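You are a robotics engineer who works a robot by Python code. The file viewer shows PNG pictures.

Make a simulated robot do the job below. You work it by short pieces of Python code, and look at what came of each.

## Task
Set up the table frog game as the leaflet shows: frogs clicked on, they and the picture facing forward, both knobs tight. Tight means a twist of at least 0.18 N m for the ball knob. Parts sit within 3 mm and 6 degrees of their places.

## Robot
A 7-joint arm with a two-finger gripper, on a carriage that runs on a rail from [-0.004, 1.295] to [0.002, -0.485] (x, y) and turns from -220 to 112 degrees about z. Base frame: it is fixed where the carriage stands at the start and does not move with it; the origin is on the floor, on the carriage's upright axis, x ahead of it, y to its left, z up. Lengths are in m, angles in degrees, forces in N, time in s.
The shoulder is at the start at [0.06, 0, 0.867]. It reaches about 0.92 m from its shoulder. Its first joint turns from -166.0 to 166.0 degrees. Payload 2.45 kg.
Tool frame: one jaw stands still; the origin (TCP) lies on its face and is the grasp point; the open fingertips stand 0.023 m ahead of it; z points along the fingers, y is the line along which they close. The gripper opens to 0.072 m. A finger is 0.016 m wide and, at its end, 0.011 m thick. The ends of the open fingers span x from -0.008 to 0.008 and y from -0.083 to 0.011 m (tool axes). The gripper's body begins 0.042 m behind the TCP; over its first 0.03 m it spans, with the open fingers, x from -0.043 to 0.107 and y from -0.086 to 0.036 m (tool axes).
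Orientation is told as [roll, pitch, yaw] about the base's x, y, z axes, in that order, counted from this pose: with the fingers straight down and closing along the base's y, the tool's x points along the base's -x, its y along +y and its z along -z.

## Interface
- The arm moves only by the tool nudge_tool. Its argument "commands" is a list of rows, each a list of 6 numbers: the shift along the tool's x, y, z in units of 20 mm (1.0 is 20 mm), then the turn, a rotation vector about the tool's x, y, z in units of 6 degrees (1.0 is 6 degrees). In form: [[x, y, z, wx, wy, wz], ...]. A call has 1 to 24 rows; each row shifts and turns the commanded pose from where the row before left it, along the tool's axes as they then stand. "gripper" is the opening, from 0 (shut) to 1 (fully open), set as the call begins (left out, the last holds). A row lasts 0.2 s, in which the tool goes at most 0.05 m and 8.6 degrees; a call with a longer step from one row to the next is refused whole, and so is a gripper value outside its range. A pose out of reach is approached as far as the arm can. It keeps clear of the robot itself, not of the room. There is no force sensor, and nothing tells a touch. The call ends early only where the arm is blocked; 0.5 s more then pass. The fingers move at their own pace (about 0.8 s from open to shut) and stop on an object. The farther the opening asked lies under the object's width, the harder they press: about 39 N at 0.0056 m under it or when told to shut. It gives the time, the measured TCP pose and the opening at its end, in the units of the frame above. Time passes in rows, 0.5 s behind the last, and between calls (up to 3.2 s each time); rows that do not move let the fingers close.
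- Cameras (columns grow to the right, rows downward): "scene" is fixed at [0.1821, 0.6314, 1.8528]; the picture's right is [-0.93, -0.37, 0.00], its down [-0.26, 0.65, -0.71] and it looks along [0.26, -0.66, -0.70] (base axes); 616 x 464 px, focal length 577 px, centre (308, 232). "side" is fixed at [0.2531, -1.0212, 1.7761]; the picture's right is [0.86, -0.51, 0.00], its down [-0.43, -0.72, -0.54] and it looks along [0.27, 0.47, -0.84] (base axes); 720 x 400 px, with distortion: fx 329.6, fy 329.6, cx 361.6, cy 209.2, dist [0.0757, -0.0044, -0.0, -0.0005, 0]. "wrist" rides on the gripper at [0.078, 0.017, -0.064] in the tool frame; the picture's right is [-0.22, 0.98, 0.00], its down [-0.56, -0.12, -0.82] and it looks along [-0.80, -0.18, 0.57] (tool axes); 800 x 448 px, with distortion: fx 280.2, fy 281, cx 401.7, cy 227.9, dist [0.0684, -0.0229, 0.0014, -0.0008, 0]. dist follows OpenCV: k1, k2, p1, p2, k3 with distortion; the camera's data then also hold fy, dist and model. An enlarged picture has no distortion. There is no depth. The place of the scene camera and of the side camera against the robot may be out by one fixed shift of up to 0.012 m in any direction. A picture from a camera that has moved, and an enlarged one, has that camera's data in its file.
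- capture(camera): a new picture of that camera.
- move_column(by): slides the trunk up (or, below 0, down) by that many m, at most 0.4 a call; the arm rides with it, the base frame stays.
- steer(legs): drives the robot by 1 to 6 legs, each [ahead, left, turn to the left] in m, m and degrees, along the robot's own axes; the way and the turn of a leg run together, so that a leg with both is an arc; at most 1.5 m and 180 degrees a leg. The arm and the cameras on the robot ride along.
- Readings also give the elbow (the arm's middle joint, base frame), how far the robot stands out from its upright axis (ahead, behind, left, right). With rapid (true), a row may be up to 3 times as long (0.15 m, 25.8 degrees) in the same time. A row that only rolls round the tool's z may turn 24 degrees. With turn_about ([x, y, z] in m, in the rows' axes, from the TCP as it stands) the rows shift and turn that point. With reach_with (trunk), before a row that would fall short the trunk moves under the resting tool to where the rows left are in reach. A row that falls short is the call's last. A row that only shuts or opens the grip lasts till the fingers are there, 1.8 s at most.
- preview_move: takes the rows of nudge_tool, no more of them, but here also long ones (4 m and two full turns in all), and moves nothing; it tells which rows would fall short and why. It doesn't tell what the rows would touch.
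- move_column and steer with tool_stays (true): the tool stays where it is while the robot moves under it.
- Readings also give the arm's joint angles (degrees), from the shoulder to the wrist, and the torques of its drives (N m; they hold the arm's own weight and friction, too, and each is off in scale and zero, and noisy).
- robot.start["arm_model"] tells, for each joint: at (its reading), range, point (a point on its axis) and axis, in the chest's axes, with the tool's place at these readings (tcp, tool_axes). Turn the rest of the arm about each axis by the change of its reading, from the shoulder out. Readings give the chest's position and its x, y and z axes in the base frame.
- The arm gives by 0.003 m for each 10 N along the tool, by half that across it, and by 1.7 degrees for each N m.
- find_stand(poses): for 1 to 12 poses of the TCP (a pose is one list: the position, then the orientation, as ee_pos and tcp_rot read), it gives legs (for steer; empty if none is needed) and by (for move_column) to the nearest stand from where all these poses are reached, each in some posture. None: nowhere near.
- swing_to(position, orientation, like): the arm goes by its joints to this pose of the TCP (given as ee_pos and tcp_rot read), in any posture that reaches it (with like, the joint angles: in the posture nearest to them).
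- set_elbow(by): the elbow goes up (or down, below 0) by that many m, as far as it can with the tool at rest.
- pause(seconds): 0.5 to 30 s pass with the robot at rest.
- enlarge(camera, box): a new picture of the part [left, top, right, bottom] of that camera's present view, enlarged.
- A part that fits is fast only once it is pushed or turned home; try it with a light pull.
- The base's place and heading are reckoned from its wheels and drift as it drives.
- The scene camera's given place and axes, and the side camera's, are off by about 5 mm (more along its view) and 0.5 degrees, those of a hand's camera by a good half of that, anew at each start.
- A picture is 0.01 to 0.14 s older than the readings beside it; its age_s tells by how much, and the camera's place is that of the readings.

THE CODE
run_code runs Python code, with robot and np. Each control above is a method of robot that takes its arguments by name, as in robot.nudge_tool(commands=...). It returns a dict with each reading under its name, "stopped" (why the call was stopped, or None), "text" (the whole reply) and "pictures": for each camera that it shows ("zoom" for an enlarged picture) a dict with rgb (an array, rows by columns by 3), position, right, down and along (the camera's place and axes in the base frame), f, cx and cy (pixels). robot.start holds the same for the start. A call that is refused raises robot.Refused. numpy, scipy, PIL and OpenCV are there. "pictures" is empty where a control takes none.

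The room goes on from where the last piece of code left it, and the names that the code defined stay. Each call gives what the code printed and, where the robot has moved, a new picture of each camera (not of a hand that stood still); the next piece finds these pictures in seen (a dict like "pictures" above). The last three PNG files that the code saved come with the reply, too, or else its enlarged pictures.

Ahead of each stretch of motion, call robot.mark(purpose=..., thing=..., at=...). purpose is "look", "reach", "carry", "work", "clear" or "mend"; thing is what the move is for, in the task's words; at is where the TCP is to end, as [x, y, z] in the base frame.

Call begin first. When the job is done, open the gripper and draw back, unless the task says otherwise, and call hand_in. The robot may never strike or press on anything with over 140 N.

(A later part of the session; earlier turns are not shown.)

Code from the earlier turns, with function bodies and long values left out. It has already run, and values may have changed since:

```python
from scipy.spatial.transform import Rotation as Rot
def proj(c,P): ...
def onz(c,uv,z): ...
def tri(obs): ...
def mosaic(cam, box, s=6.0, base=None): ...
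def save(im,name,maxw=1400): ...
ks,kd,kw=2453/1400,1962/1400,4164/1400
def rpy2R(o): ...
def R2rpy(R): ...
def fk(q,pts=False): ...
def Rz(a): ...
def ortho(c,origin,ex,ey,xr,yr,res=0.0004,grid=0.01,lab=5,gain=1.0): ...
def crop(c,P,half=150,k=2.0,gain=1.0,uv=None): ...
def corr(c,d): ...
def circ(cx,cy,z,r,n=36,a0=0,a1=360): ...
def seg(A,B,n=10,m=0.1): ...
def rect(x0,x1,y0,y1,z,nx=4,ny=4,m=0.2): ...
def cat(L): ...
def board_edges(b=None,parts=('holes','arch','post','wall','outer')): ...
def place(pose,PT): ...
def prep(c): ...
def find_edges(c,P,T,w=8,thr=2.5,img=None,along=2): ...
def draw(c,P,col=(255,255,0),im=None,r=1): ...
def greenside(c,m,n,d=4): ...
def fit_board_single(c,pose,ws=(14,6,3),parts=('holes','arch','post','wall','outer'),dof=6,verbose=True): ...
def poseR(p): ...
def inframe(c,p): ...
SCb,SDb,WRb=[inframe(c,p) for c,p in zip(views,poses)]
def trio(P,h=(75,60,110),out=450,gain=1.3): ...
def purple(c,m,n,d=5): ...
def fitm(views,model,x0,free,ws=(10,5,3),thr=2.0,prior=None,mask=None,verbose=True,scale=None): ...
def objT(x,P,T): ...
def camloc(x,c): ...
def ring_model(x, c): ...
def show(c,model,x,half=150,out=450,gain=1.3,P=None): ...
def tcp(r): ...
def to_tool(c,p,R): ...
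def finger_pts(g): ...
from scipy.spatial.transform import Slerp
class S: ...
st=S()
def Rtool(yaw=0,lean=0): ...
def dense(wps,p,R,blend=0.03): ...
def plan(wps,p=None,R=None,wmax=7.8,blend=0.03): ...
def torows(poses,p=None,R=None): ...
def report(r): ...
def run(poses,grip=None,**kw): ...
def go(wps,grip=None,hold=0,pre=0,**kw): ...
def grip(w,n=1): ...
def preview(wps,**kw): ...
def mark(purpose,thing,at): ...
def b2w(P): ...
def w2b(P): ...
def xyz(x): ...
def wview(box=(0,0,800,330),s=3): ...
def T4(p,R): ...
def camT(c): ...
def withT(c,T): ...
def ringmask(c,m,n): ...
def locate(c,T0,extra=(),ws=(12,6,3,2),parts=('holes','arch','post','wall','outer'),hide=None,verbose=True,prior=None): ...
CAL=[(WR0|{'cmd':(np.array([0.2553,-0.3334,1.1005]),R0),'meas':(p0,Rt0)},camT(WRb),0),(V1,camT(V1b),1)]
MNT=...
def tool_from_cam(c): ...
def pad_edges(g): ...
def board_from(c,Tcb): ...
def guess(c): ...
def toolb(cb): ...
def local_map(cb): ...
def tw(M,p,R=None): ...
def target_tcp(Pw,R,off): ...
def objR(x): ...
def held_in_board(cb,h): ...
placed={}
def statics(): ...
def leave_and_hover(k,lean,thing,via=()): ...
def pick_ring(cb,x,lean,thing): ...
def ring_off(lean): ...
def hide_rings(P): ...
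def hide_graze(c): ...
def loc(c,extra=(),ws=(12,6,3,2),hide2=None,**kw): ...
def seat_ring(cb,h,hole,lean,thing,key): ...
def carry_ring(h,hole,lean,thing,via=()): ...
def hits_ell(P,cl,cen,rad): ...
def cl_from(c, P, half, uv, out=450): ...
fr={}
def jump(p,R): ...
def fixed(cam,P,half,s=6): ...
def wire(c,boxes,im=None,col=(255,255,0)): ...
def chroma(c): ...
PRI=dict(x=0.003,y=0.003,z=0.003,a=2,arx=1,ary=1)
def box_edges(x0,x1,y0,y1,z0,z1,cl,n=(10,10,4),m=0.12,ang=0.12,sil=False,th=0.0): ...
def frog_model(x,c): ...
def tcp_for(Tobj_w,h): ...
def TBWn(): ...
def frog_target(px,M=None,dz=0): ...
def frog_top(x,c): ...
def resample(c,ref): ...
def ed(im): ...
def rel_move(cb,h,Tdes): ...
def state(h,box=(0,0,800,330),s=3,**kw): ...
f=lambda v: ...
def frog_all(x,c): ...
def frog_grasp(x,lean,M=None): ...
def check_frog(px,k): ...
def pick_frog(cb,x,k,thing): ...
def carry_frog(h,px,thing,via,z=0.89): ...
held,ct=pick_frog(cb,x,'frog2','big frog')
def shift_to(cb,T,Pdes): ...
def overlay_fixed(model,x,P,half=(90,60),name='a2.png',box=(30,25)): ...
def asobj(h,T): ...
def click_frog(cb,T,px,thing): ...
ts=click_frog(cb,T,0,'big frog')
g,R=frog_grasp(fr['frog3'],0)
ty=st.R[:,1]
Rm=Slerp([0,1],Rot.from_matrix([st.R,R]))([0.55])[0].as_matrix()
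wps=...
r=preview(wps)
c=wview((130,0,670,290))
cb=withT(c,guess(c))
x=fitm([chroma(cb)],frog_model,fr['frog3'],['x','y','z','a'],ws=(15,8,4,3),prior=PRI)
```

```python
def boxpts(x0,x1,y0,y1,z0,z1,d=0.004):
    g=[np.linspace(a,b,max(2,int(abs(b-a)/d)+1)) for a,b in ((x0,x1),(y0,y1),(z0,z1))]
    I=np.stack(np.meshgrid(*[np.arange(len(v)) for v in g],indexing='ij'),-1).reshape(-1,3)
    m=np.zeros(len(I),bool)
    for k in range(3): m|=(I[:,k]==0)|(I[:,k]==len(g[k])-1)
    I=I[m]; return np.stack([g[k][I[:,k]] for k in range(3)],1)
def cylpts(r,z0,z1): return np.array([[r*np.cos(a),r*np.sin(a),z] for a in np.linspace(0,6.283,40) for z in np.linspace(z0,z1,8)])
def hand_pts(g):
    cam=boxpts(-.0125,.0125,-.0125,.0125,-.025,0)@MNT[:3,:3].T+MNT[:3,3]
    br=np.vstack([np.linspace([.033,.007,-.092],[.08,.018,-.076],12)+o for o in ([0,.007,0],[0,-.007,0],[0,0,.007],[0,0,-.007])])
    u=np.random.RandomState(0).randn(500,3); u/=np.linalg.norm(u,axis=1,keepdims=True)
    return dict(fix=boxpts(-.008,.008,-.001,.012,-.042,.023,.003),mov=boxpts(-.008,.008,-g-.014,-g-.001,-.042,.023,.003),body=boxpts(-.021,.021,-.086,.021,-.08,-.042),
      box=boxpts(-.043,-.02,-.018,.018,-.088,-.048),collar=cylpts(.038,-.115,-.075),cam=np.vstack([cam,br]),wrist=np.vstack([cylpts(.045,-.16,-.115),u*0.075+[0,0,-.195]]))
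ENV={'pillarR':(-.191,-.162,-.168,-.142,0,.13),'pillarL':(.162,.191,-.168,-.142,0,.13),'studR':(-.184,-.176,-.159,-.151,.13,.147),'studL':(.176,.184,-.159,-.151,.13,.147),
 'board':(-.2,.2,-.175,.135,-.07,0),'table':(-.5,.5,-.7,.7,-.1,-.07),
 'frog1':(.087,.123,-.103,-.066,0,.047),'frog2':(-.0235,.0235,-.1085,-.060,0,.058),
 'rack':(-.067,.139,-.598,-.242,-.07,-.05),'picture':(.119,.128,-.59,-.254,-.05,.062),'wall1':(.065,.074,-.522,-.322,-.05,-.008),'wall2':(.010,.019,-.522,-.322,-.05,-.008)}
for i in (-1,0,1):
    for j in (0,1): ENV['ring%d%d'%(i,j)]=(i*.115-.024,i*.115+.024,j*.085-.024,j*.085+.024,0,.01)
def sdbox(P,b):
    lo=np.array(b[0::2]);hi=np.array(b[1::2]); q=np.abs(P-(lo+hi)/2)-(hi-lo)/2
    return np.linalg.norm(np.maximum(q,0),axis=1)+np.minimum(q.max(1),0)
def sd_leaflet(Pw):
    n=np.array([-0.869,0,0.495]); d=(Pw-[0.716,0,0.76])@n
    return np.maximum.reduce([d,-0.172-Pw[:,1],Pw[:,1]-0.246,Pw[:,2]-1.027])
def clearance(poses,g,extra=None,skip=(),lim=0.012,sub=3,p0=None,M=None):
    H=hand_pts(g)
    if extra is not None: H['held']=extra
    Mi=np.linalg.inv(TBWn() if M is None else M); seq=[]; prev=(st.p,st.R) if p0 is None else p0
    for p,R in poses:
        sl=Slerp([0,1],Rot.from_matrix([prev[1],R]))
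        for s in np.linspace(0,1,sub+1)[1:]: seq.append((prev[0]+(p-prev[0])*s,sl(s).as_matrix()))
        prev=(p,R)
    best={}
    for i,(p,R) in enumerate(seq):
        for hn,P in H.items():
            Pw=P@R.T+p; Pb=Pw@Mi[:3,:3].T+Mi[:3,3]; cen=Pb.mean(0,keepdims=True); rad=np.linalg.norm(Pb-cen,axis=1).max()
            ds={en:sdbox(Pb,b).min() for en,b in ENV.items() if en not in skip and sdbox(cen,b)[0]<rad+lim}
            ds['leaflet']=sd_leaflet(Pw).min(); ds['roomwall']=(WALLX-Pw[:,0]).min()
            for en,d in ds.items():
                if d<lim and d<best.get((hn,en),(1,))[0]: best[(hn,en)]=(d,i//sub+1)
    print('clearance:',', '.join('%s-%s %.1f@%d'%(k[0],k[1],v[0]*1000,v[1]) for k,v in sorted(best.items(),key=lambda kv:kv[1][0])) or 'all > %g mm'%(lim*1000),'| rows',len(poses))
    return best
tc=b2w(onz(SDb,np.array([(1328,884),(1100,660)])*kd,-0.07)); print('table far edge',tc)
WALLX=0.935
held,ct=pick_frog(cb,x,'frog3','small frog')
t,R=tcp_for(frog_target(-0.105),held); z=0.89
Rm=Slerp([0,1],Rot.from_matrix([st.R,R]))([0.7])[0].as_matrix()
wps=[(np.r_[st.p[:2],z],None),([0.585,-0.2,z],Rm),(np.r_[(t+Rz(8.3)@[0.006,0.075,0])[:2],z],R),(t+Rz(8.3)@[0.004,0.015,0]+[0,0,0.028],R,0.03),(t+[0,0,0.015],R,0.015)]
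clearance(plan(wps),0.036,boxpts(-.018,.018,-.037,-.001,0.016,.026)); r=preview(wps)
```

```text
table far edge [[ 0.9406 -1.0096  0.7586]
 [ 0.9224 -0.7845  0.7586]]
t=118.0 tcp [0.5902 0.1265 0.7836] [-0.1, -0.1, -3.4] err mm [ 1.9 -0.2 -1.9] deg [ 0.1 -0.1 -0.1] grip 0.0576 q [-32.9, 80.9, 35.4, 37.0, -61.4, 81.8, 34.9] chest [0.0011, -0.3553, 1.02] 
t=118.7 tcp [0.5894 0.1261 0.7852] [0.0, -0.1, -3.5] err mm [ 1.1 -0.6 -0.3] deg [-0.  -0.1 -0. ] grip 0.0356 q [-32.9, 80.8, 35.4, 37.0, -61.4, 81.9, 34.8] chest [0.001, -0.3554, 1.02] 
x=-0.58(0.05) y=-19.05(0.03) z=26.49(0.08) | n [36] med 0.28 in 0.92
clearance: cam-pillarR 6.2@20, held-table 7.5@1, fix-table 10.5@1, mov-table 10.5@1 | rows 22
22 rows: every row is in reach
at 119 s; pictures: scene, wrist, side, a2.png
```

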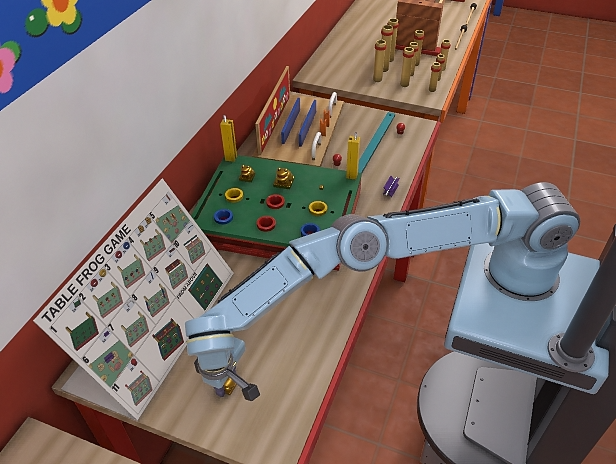

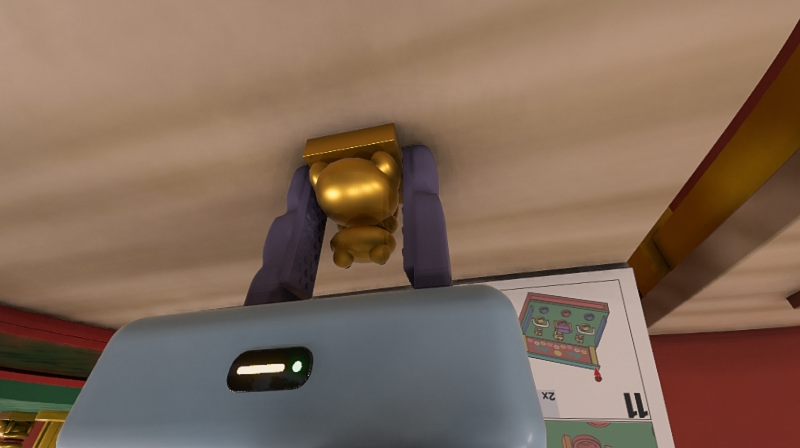

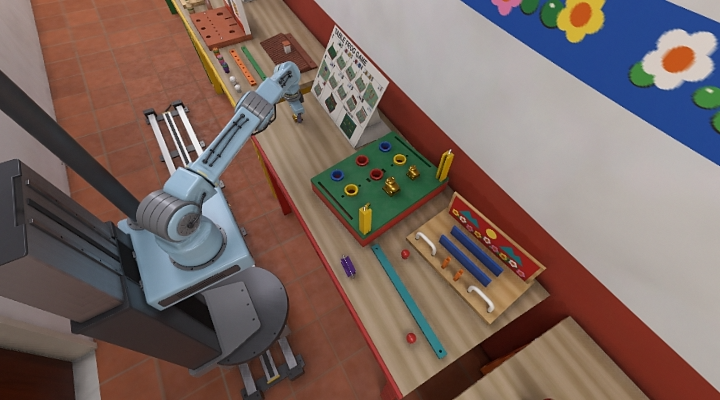

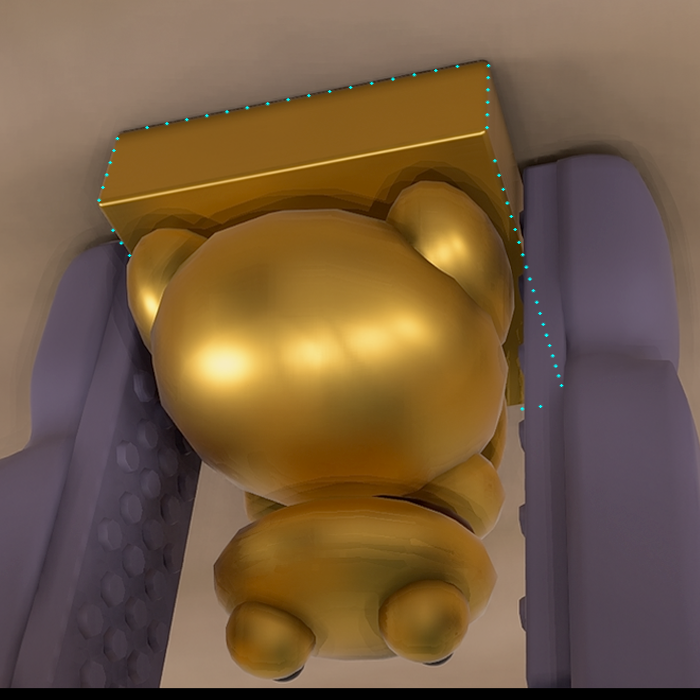

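```python
wps=[(np.r_[st.p[:2],z],None),([0.59,-0.2,z],Rm),(np.r_[(t+Rz(8.3)@[0.01,0.075,0])[:2],z],R),(t+Rz(8.3)@[0.007,0.015,0]+[0,0,0.028],R,0.03),(t+Rz(8.3)@[0.003,0,0]+[0,0,0.015],R,0.015)]
clearance(plan(wps),0.036,boxpts(-.018,.018,-.037,-.001,0.016,.026))
mark('carry','small frog',t); go(wps)
cb,T=state(held); CAL.append((cb|{k:seen0 for k,seen0 in ()},camT(cb),1)); CAL.pop()
cs=overlay_fixed(frog_all,asobj(held,T),[-0.105,-0.085,0.015])
sd3=fixed('side',[-0.15,-0.16,0.1],(30,25)); save(sd3['rgb'],'a1.png')
```

```text
clearance: held-table 7.9@1, cam-pillarR 9.1@19, fix-table 10.9@1, mov-table 10.9@1 | rows 21
t=123.4 tcp [ 0.5862 -0.4865  0.8681] [0.0, 0.3, 98.4] err mm [ 1.3 -0.3 -2. ] deg [ 0.   0.3 -0.1] grip 0.0356 q [45.3, 55.8, 50.5, 97.5, -69.7, 62.7, -88.2] chest [0.0002, -0.3547, 1.0156] 
locate d mm [-0.74 -1.91 -1.05] deg [-0.03 -0.15 -0.33] sd [0.09 0.1  0.07] n [123] med 0.23 in 0.84
held in board [-99.71 -87.92  15.14] [-0.37  0.18 89.97]
at 123 s; pictures: scene, wrist, side, a2.png, a1.png
```

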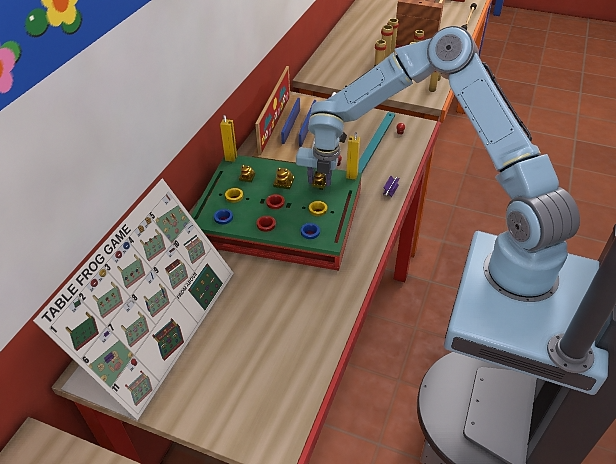

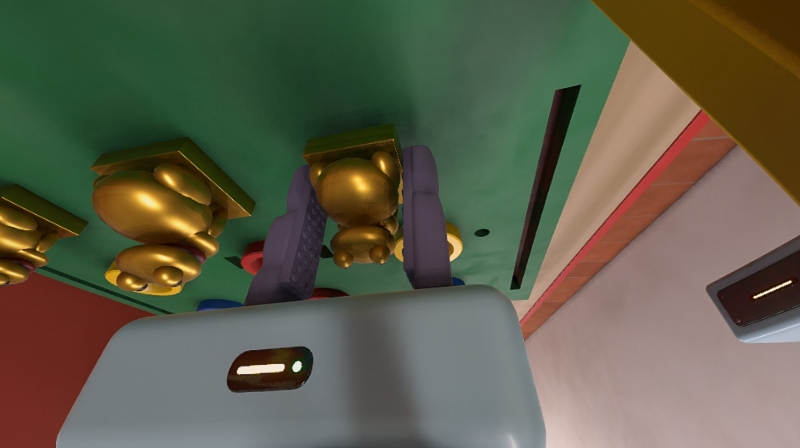

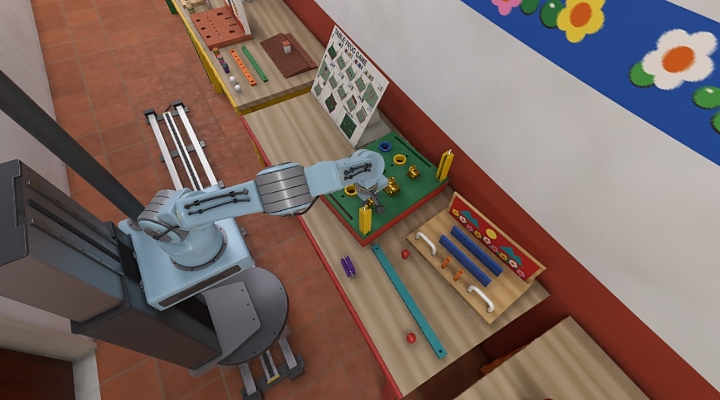

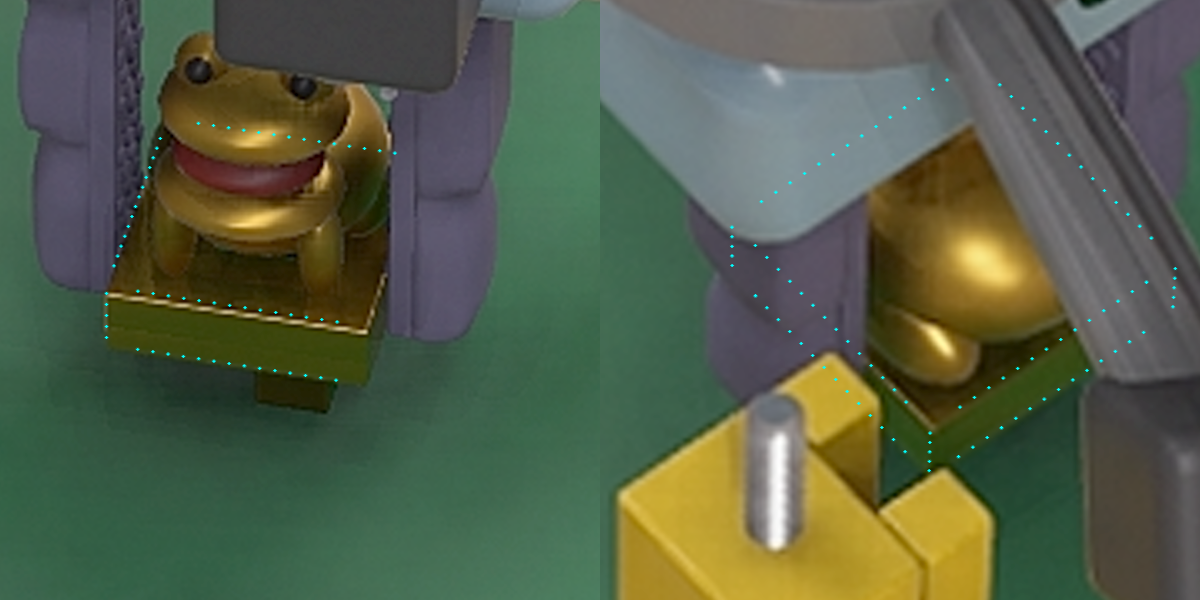

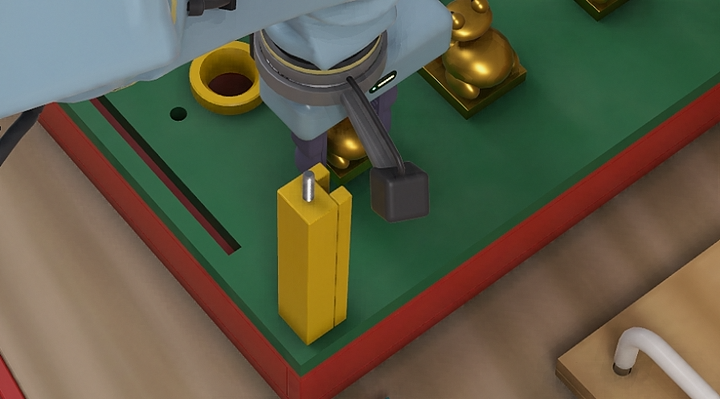

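```python
t=shift_to(cb,T,[-0.105,-0.0853,0.0098]); mark('carry','small frog',t-[0,0,.0098])
go([(t,None,0.005)])
cb,T=state(held)
save(draw(cb,board_edges()[0]),'a1.png',1200)
cs=overlay_fixed(frog_all,asobj(held,T),[-0.105,-0.085,0.015])
```

```text
t=124.0 tcp [ 0.5808 -0.4842  0.8628] [0.0, 0.3, 98.4] err mm [ 1.6  0.1 -2. ] deg [ 0.   0.3 -0.1] grip 0.0356 q [45.5, 55.7, 50.3, 99.0, -70.0, 61.4, -86.7] chest [0.0002, -0.3546, 1.0156] 
locate d mm [ 0.52 -1.01 -0.8 ] deg [0.04 0.03 0.2 ] sd [0.03 0.04 0.02] n [149] med 0.13 in 1.00
held in board [-105.18  -84.83    9.29] [ 0.11  0.14 89.95]
at 124 s; pictures: scene, wrist, side, a1.png, a2.png
```

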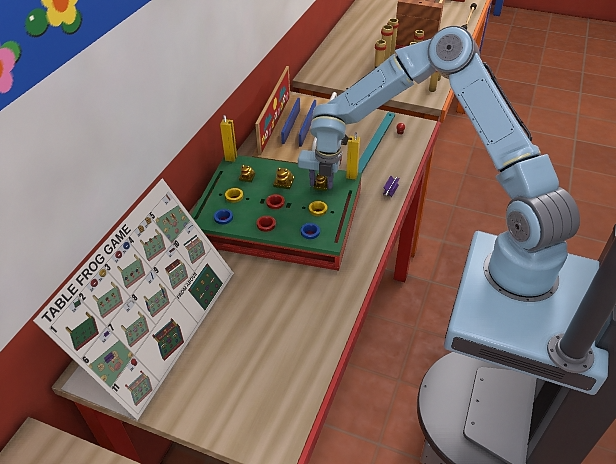

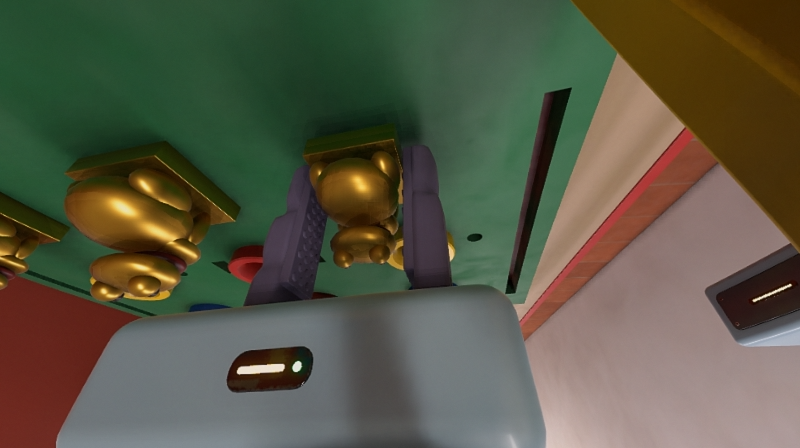

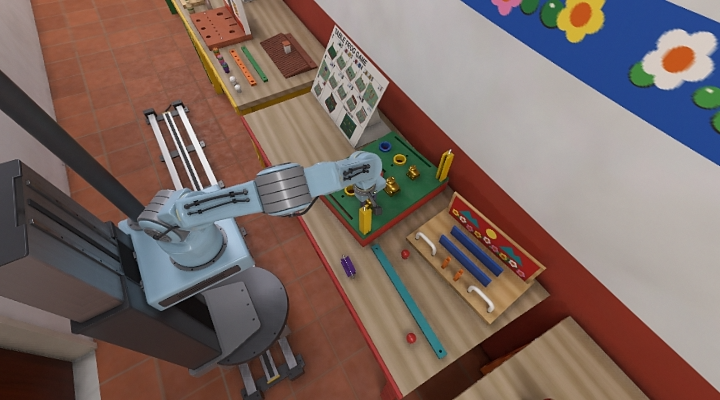

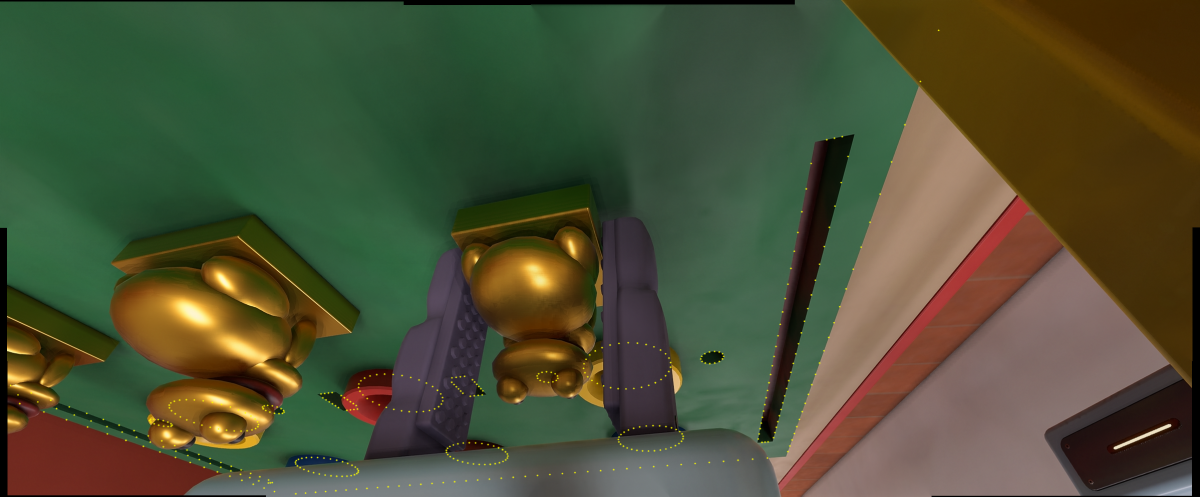

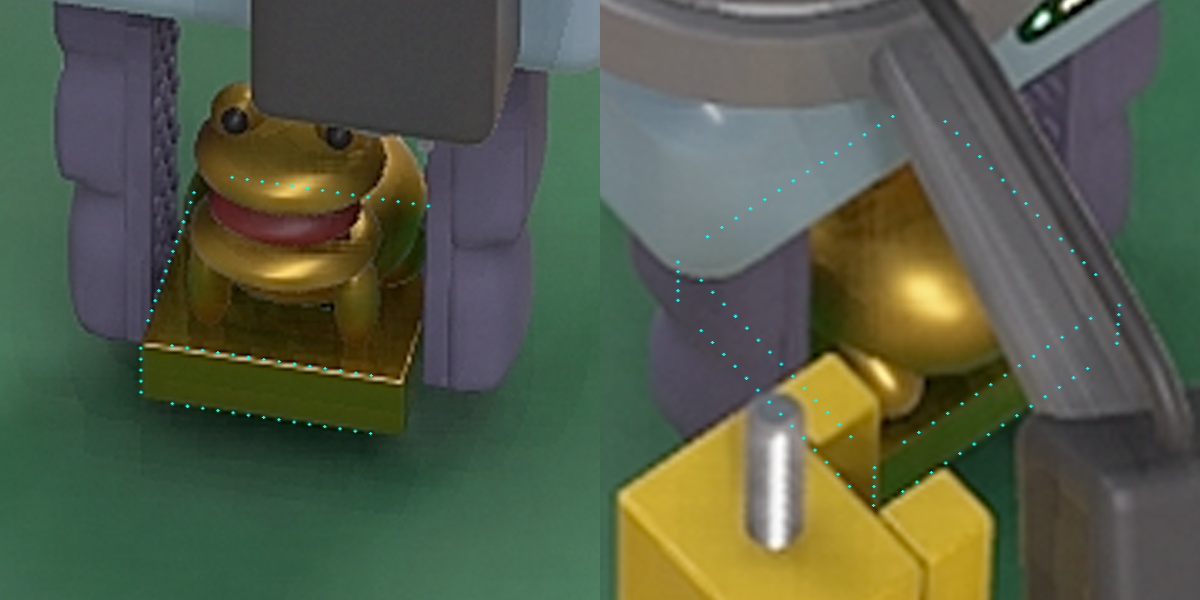

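```python
ts=click_frog(cb,T,-0.105,'small frog')
mark('clear','small frog',ts+[0,0,0.07]); grip(0.046)
ENV['frog3']=(-.123,-.087,-.103,-.066,0,.047)
# rack details from the start mosaics
save(np.hstack([ortho(SCb,[0,0,-0.050],[1,0,0],[0,1,0],(-0.08,0.15),(-0.61,-0.23),0.00035),ortho(SDb,[0,0,-0.050],[1,0,0],[0,1,0],(-0.08,0.15),(-0.61,-0.23),0.00035)]),'a1.png')
Pp=[-0.04,-0.42,-0.02]
save(np.hstack([crop(SCb,Pp,(110,110),3,1.3)['rgb'],crop(SDb,Pp,(110,110),3,1.3)['rgb']]),'a2.png')
save(crop(WRb,[-0.04,-0.40,-0.02],(220,150),3,1.4)['rgb'],'a3.png')
```

```text
t=125.5 tcp [ 0.5795 -0.4846  0.8547] [-0.3, 0.1, 98.2] err mm [ 0.1 -0.2  8.2] deg [0.3 0.1 0.1] grip 0.0356 q [45.1, 56.6, 49.5, 99.0, -70.5, 60.1, -85.7] chest [0.0004, -0.3543, 1.0159] 
[-0.24, -18.82, 2.92, -1.98, -0.25, -0.58, 0.06]
locate d mm [-1.43 -0.84 -2.04] deg [-0.01  0.04  0.05] sd [0.04 0.05 0.03] n [133] med 0.14 in 0.98
held in board [-105.1   -84.79    0.08] [-0.14  0.08 89.86]
t=126.4 tcp [ 0.5795 -0.4846  0.8547] [-0.2, 0.1, 98.2] err mm [ 0.1 -0.2  0.4] deg [0.2 0.1 0.1] grip 0.0356 q [45.1, 56.4, 49.5, 99.2, -70.3, 60.0, -85.7] chest [0.0015, -0.3551, 1.0157] 
[0.33, -27.65, 5.34, -4.41, -0.09, -0.23, 0.01]
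t=127.0 tcp [ 0.5793 -0.4838  0.8533] [-0.2, 0.1, 98.2] err mm [-0.1  0.6 -1. ] deg [0.2 0.1 0.1] grip 0.0458 q [45.1, 56.5, 49.4, 99.2, -70.4, 59.8, -85.6] chest [0.0016, -0.3551, 1.0159]
at 127 s; pictures: scene, wrist, side, a1.png, a2.png, a3.png
```

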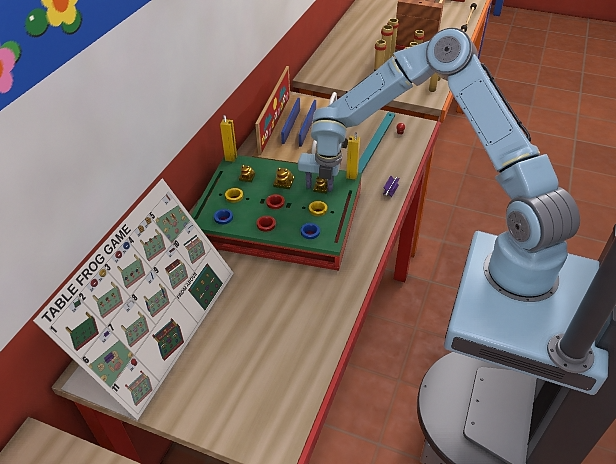

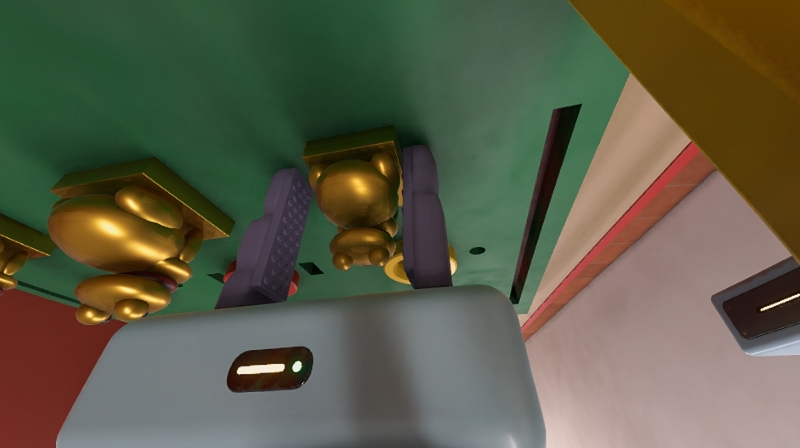

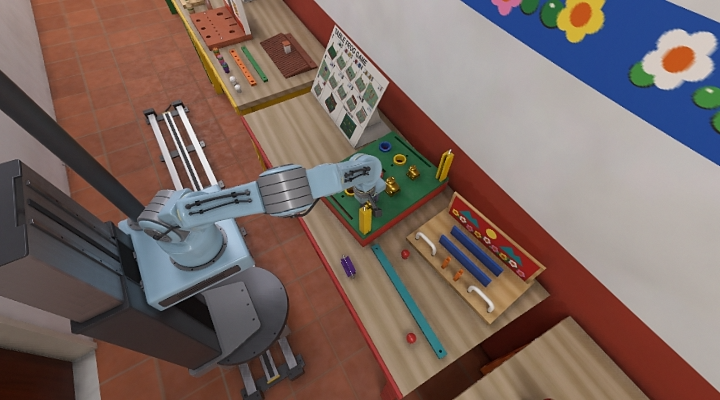

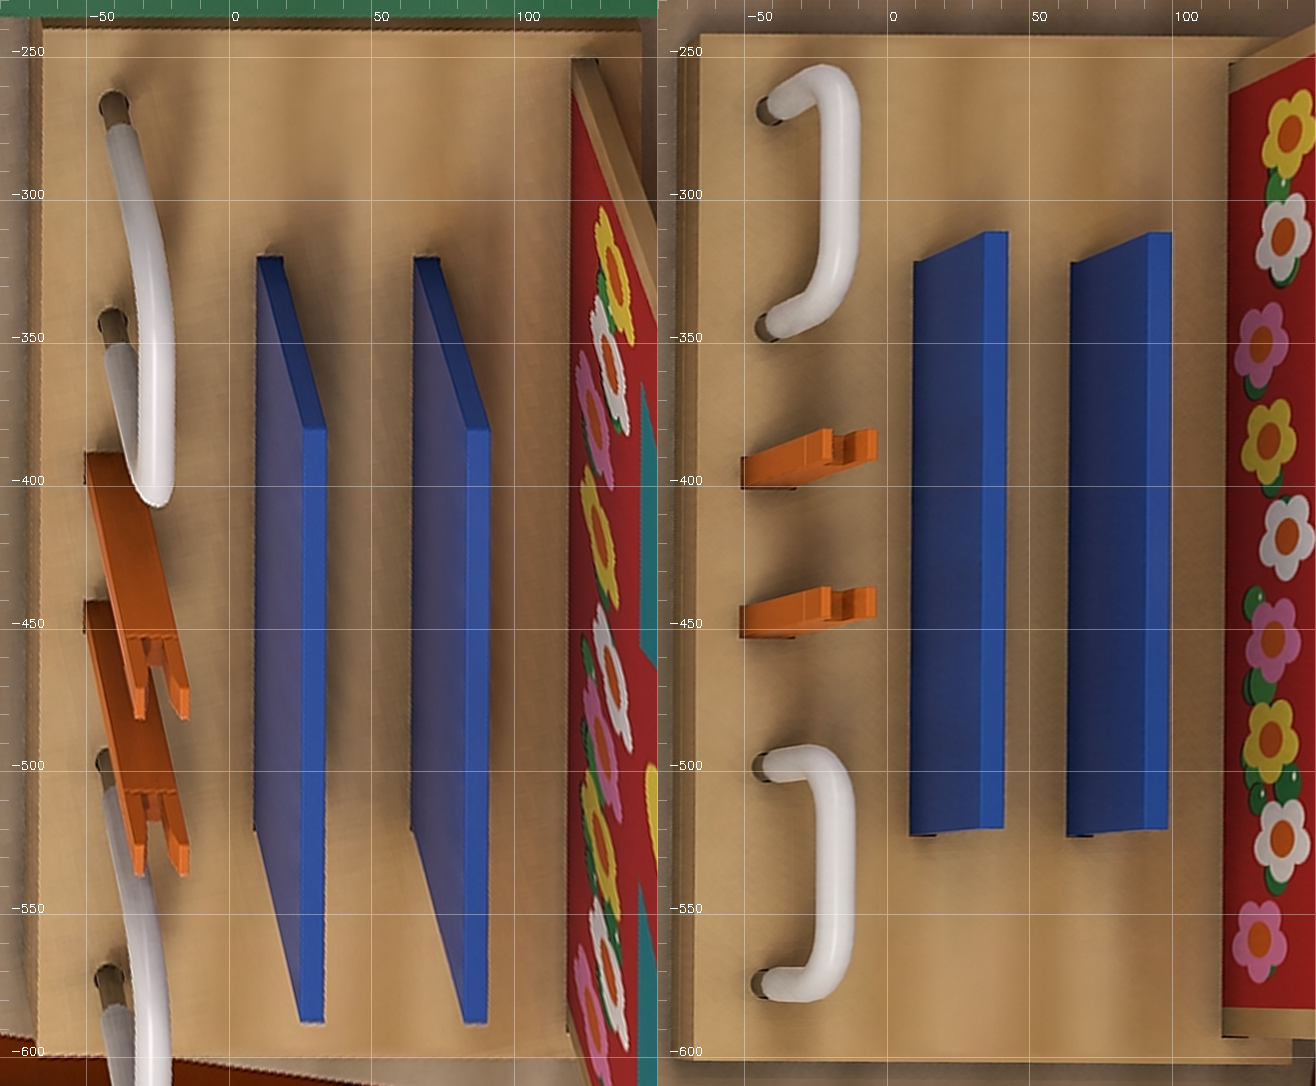

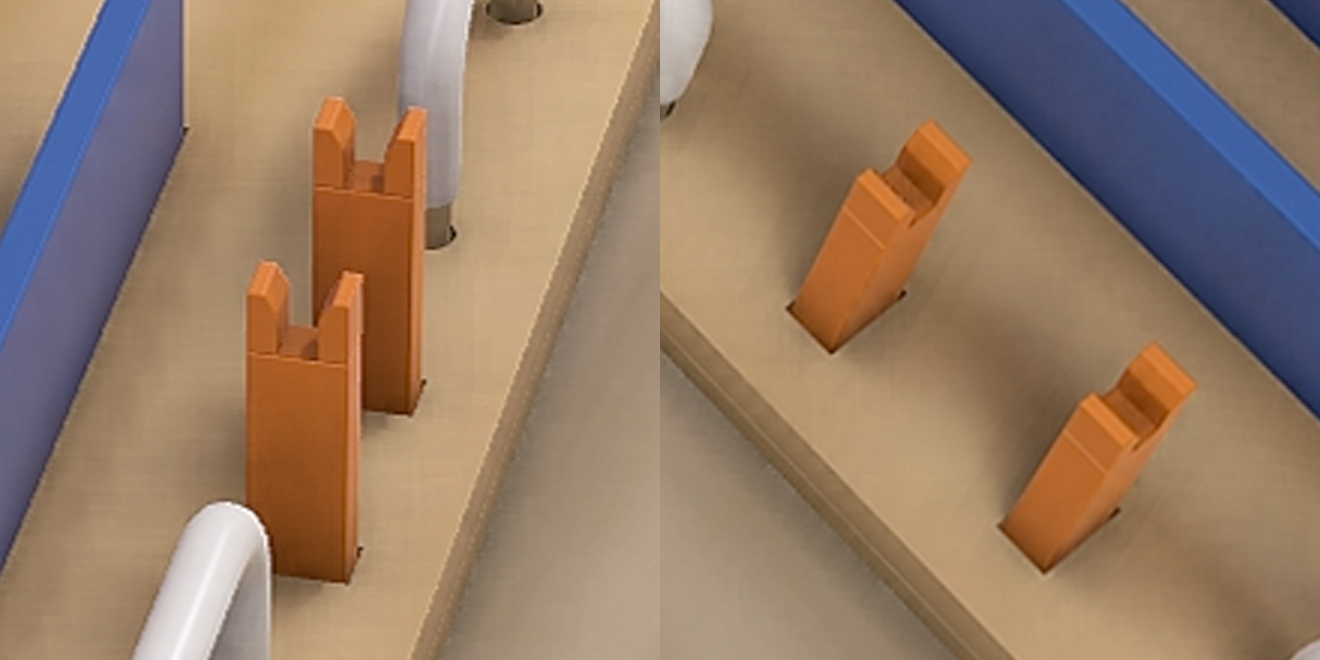

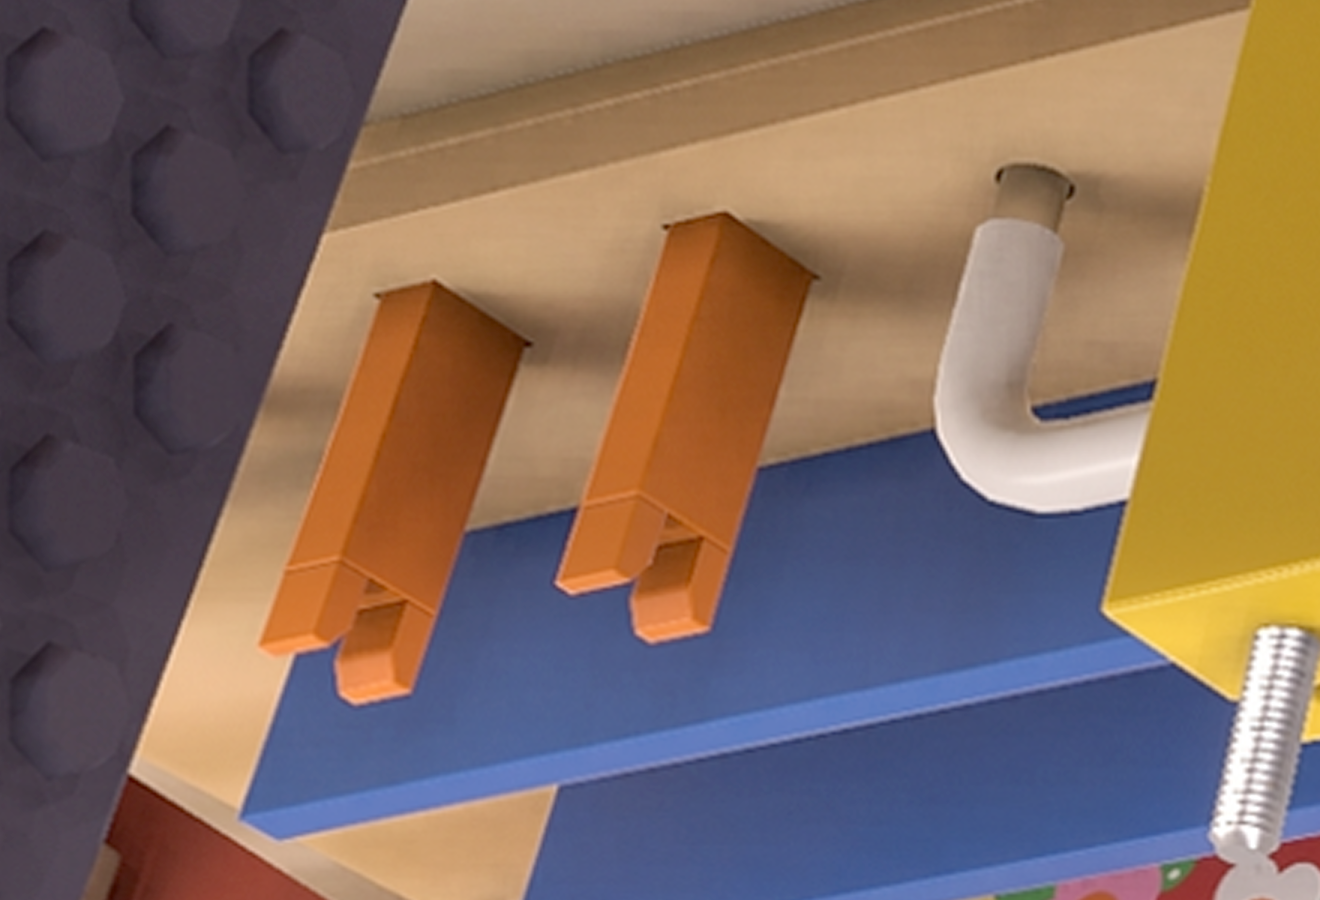

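```python
def slab_model(x,c):
    # origin: centre of top face; lx along x, ly along y, visible height hv (bottom edges left out unless 'bot')
    cl=camloc(x,c); P,T,V=box_edges(-x['lx']/2,x['lx']/2,-x['ly']/2,x['ly']/2,-x['hv'],0,cl,x.get('n',(4,30,10)),m=0.1,ang=0.1)
    if not x.get('bot'): V&=P[:,2]>-x['hv']+1e-6
    return objT(x,P,T)+(V,)
def post_model(x,c):
    cl=camloc(x,c); P,T,V=box_edges(-x['lx']/2,x['lx']/2,-x['ly']/2,x['ly']/2,-x['hv'],0,cl,(8,6,24),m=0.08,ang=0.1)
    if not x.get('bot'): V&=P[:,2]>-x['hv']+1e-6
    V&=~((P[:,2]>-1e-6)&(np.abs(P[:,0])<x['lx']/2-0.0025))
    return objT(x,P,T)+(V,)
RK={}
for k,y in (('post1',-0.395),('post2',-0.447)):
    P=[-0.041,y,0]
    x=dict(x=-0.0413,y=y,z=0.006,a=-0.3,lx=0.018,ly=0.010,hv=0.055,arx=0,ary=0)
    x=fitm([SCb,SDb,WRb],post_model,x,['x','y','z'],ws=(8,5),prior=PRI,verbose=False)
    RK[k]=fitm([SCb,SDb,WRb],post_model,x,['x','y','z','a','lx','ly','arx','ary'],ws=(4,3,2),prior=PRI)
for k,xx in (('wall2',0.0135),('wall1',0.0685)):
    x=dict(x=xx,y=-0.4215,z=-0.008,a=-0.4,lx=0.008,ly=0.2,hv=0.04,arx=0,ary=0)
    x=fitm([SCb,SDb],slab_model,x,['x','y','z'],ws=(8,5),prior=PRI,verbose=False)
    RK[k]=fitm([SCb,SDb],slab_model,x,['x','y','z','a','lx','ly','ary'],ws=(4,3,2),prior=PRI)
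x=dict(x=0.1235,y=-0.422,z=0.0617,a=-0.4,lx=0.009,ly=0.338,hv=0.11,arx=0,ary=0)
x=fitm([SCb,SDb],slab_model,x,['x','y','z','ly'],ws=(8,5),prior=PRI,verbose=False)
RK['pic']=fitm([SCb,SDb],slab_model,x,['x','y','z','a','lx','ly','ary'],ws=(4,3,2),prior=PRI)
def showall(c,items,P,half,k):
    cc=crop(c,P,half,k,1.2); im=cc['rgb'].copy()
    for m,x in items:
        o=m(x,c); im=draw(cc,o[0][o[2]],(0,255,255),im)
    return im
items=[(post_model,RK['post1']),(post_model,RK['post2'])]+[(slab_model,RK[k]) for k in ('wall1','wall2','pic')]
save(showall(SCb,items,[0.04,-0.42,0],(260,320),2),'a1.png'); save(showall(SDb,items,[0.05,-0.42,0],(350,320),2),'a2.png')
```

```text
x=-40.88(0.03) y=-395.21(0.04) z=5.96(0.05) a=0.84(0.13) lx=18.04(0.03) ly=10.12(0.04) arx=-0.09(0.07) ary=-0.29(0.06) | n [81, 79, 84] med 0.17 in 0.97
x=-41.00(0.03) y=-447.21(0.04) z=5.78(0.06) a=0.42(0.13) lx=18.00(0.03) ly=9.99(0.04) arx=-0.19(0.07) ary=-0.13(0.06) | n [80, 81, 85] med 0.18 in 0.96
x=13.94(0.05) y=-421.76(0.11) z=-7.40(0.09) a=-0.38(0.02) lx=8.31(0.04) ly=199.73(0.21) ary=-0.10(0.15) | n [52, 74] med 0.15 in 1.00
x=69.17(0.06) y=-422.23(0.12) z=-7.73(0.11) a=-0.33(0.02) lx=8.19(0.04) ly=200.25(0.24) ary=0.15(0.17) | n [79, 74] med 0.14 in 1.00
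x=123.24(0.06) y=-418.68(0.18) z=60.57(0.10) a=-0.32(0.01) lx=10.90(0.04) ly=330.05(0.36) ary=0.23(0.06) | n [93, 71] med 0.18 in 0.83
at 127 s; pictures: a1.png, a2.png
```

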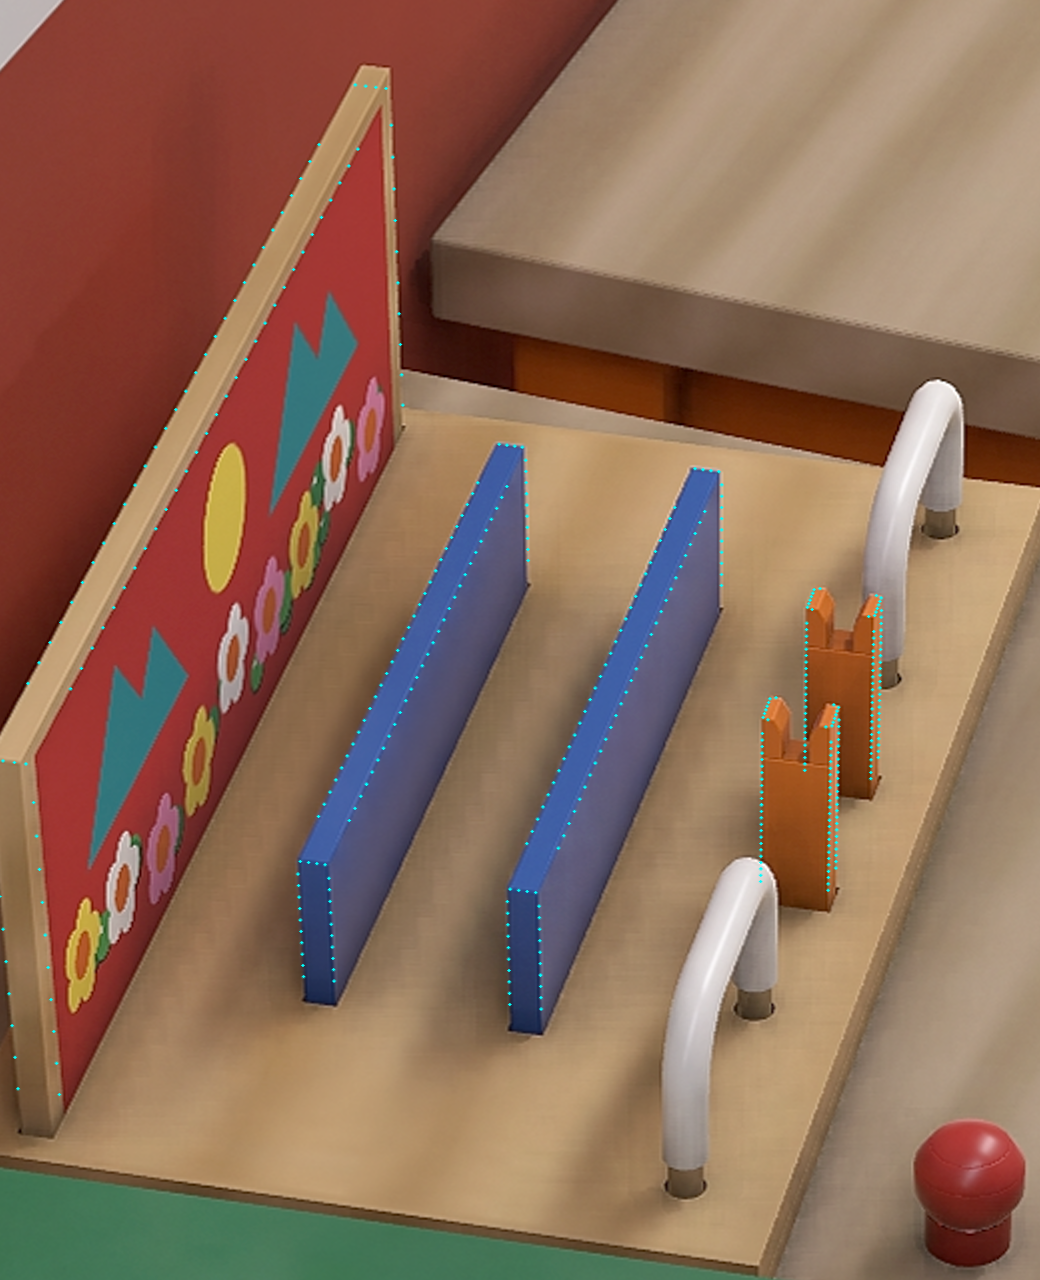

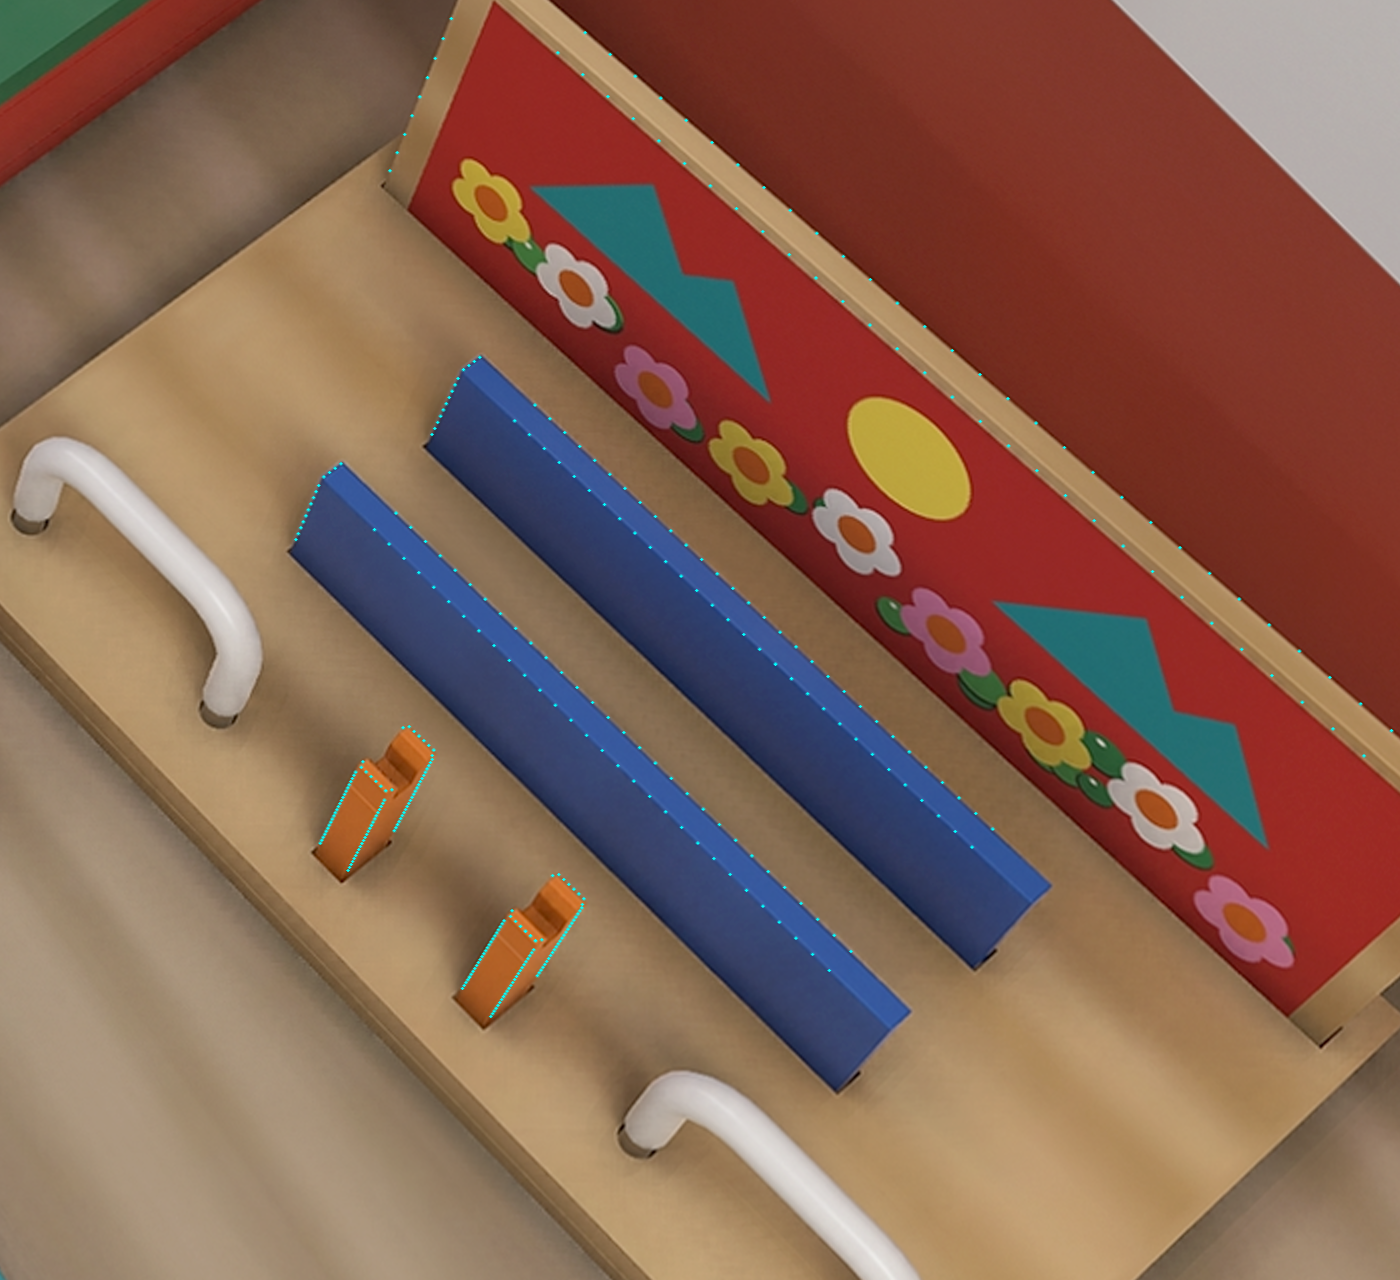

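```python
ENV.update(wall1=(.0645,.0735,-.523,-.322,-.052,-.0075),wall2=(.009,.0185,-.522,-.321,-.052,-.0075),picture=(.117,.130,-.592,-.252,-.052,.0615),rack=(-.067,.139,-.601,-.241,-.07,-.0515),
  post1=(-.050,-.032,-.4003,-.390,-.052,.006),post2=(-.050,-.032,-.4523,-.442,-.052,.006),arch1=(-.047,-.035,-.35,-.262,-.052,.0),arch2=(-.048,-.036,-.58,-.492,-.052,.0),
  knob2=(-.123,-.095,-.300,-.272,-.07,-.034),knob1=(-.289,-.261,-.504,-.476,-.07,-.034))
WALLX=0.92
ty=st.R[:,1]
e=np.r_[b2w([-0.07,-0.11,0])[:2],0.96]
wps=[(st.p+0.0025*ty+[0,0,0.002],None,0.004,0.001),(np.r_[(st.p+0.003*ty)[:2],0.915],None,0.025,0.012),(e,None)]
clearance(plan(wps),0.046)
mark('clear','small frog',e); go(wps)
LP=15
def post_grasp(x,M=None):
    M=TBWn() if M is None else M
    yaw=x['a']+np.degrees(np.arctan2(M[1,0],M[0,0])); R=Rtool(yaw,LP)
    return tw(M,xyz(x))[0]+Rz(yaw)@[0,0.005+0.0022,-0.016]-R@[0,0,0.010],R
g,R=post_grasp(RK['post1']); mark('reach','post',g)
r=robot.steer(legs=[[0,-0.13,0]]); print(r['text'])
st.p=st.p+np.array([0,r['chest position'][1]-st.last['chest position'][1],0]); report(r)
print(tool_from_cam(r['pictures']['wrist']) if r['pictures'] else None)
placed['frog3']=check_frog(-0.105,'frog3')
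```

```text
clearance: cam-pillarR 1.1@3, fix-frog3 2.7@1, fix-board 3.1@1, mov-board 3.1@1, mov-frog3 5.0@3 | rows 6
t=128.7 tcp [ 0.6399 -0.5022  0.9597] [-0.2, 0.1, 98.2] err mm [ 1.   0.8 -0.3] deg [0.2 0.1 0.1] grip 0.0458 q [41.7, 53.0, 51.4, 80.1, -65.2, 79.2, -105.7] chest [0.0012, -0.3563, 1.0151] 
clock: 130.3
ee_pos: [0.6417, -0.6301, 0.9588]
tcp_rot: [-0.2, 0.1, 98.2]
grip_width: 0.0458
joint angles: [41.7, 53.0, 51.4, 80.1, -65.3, 79.2, -105.7]
joint torques: [-0.17, -29.73, 5.05, -6.59, -0.09, -0.05, -0.01]
elbow: [0.3351, -0.6871, 1.2381]
trunk travel left (down, up): [-0.499, 0.091]
robot x, y, heading: [0.0031, -0.4837, -0.0]
stands out: [0.72, 0.228, 1.987, 0.282]
chest position: [0.0022, -0.4817, 1.0151]
chest axes: [[1.0, 0.0008, -0.0001], [-0.0008, 1.0, 0.0], [0.0001, 0.0, 1.0]]
t=130.3 tcp [ 0.6417 -0.6301  0.9588] [-0.2, 0.1, 98.2] err mm [ 2.8 -1.7 -1.2] deg [0.2 0.1 0.1] grip 0.0458 q [41.7, 53.0, 51.4, 80.1, -65.3, 79.2, -105.7] chest [0.0022, -0.4817, 1.0151] 
None
x=-105.31(0.11) y=-84.46(0.21) z=0.66(0.20) a=89.61(0.42) | n [43, 7] med 0.34 in 0.68
at 130 s; pictures: scene, wrist, side, a2.png
```

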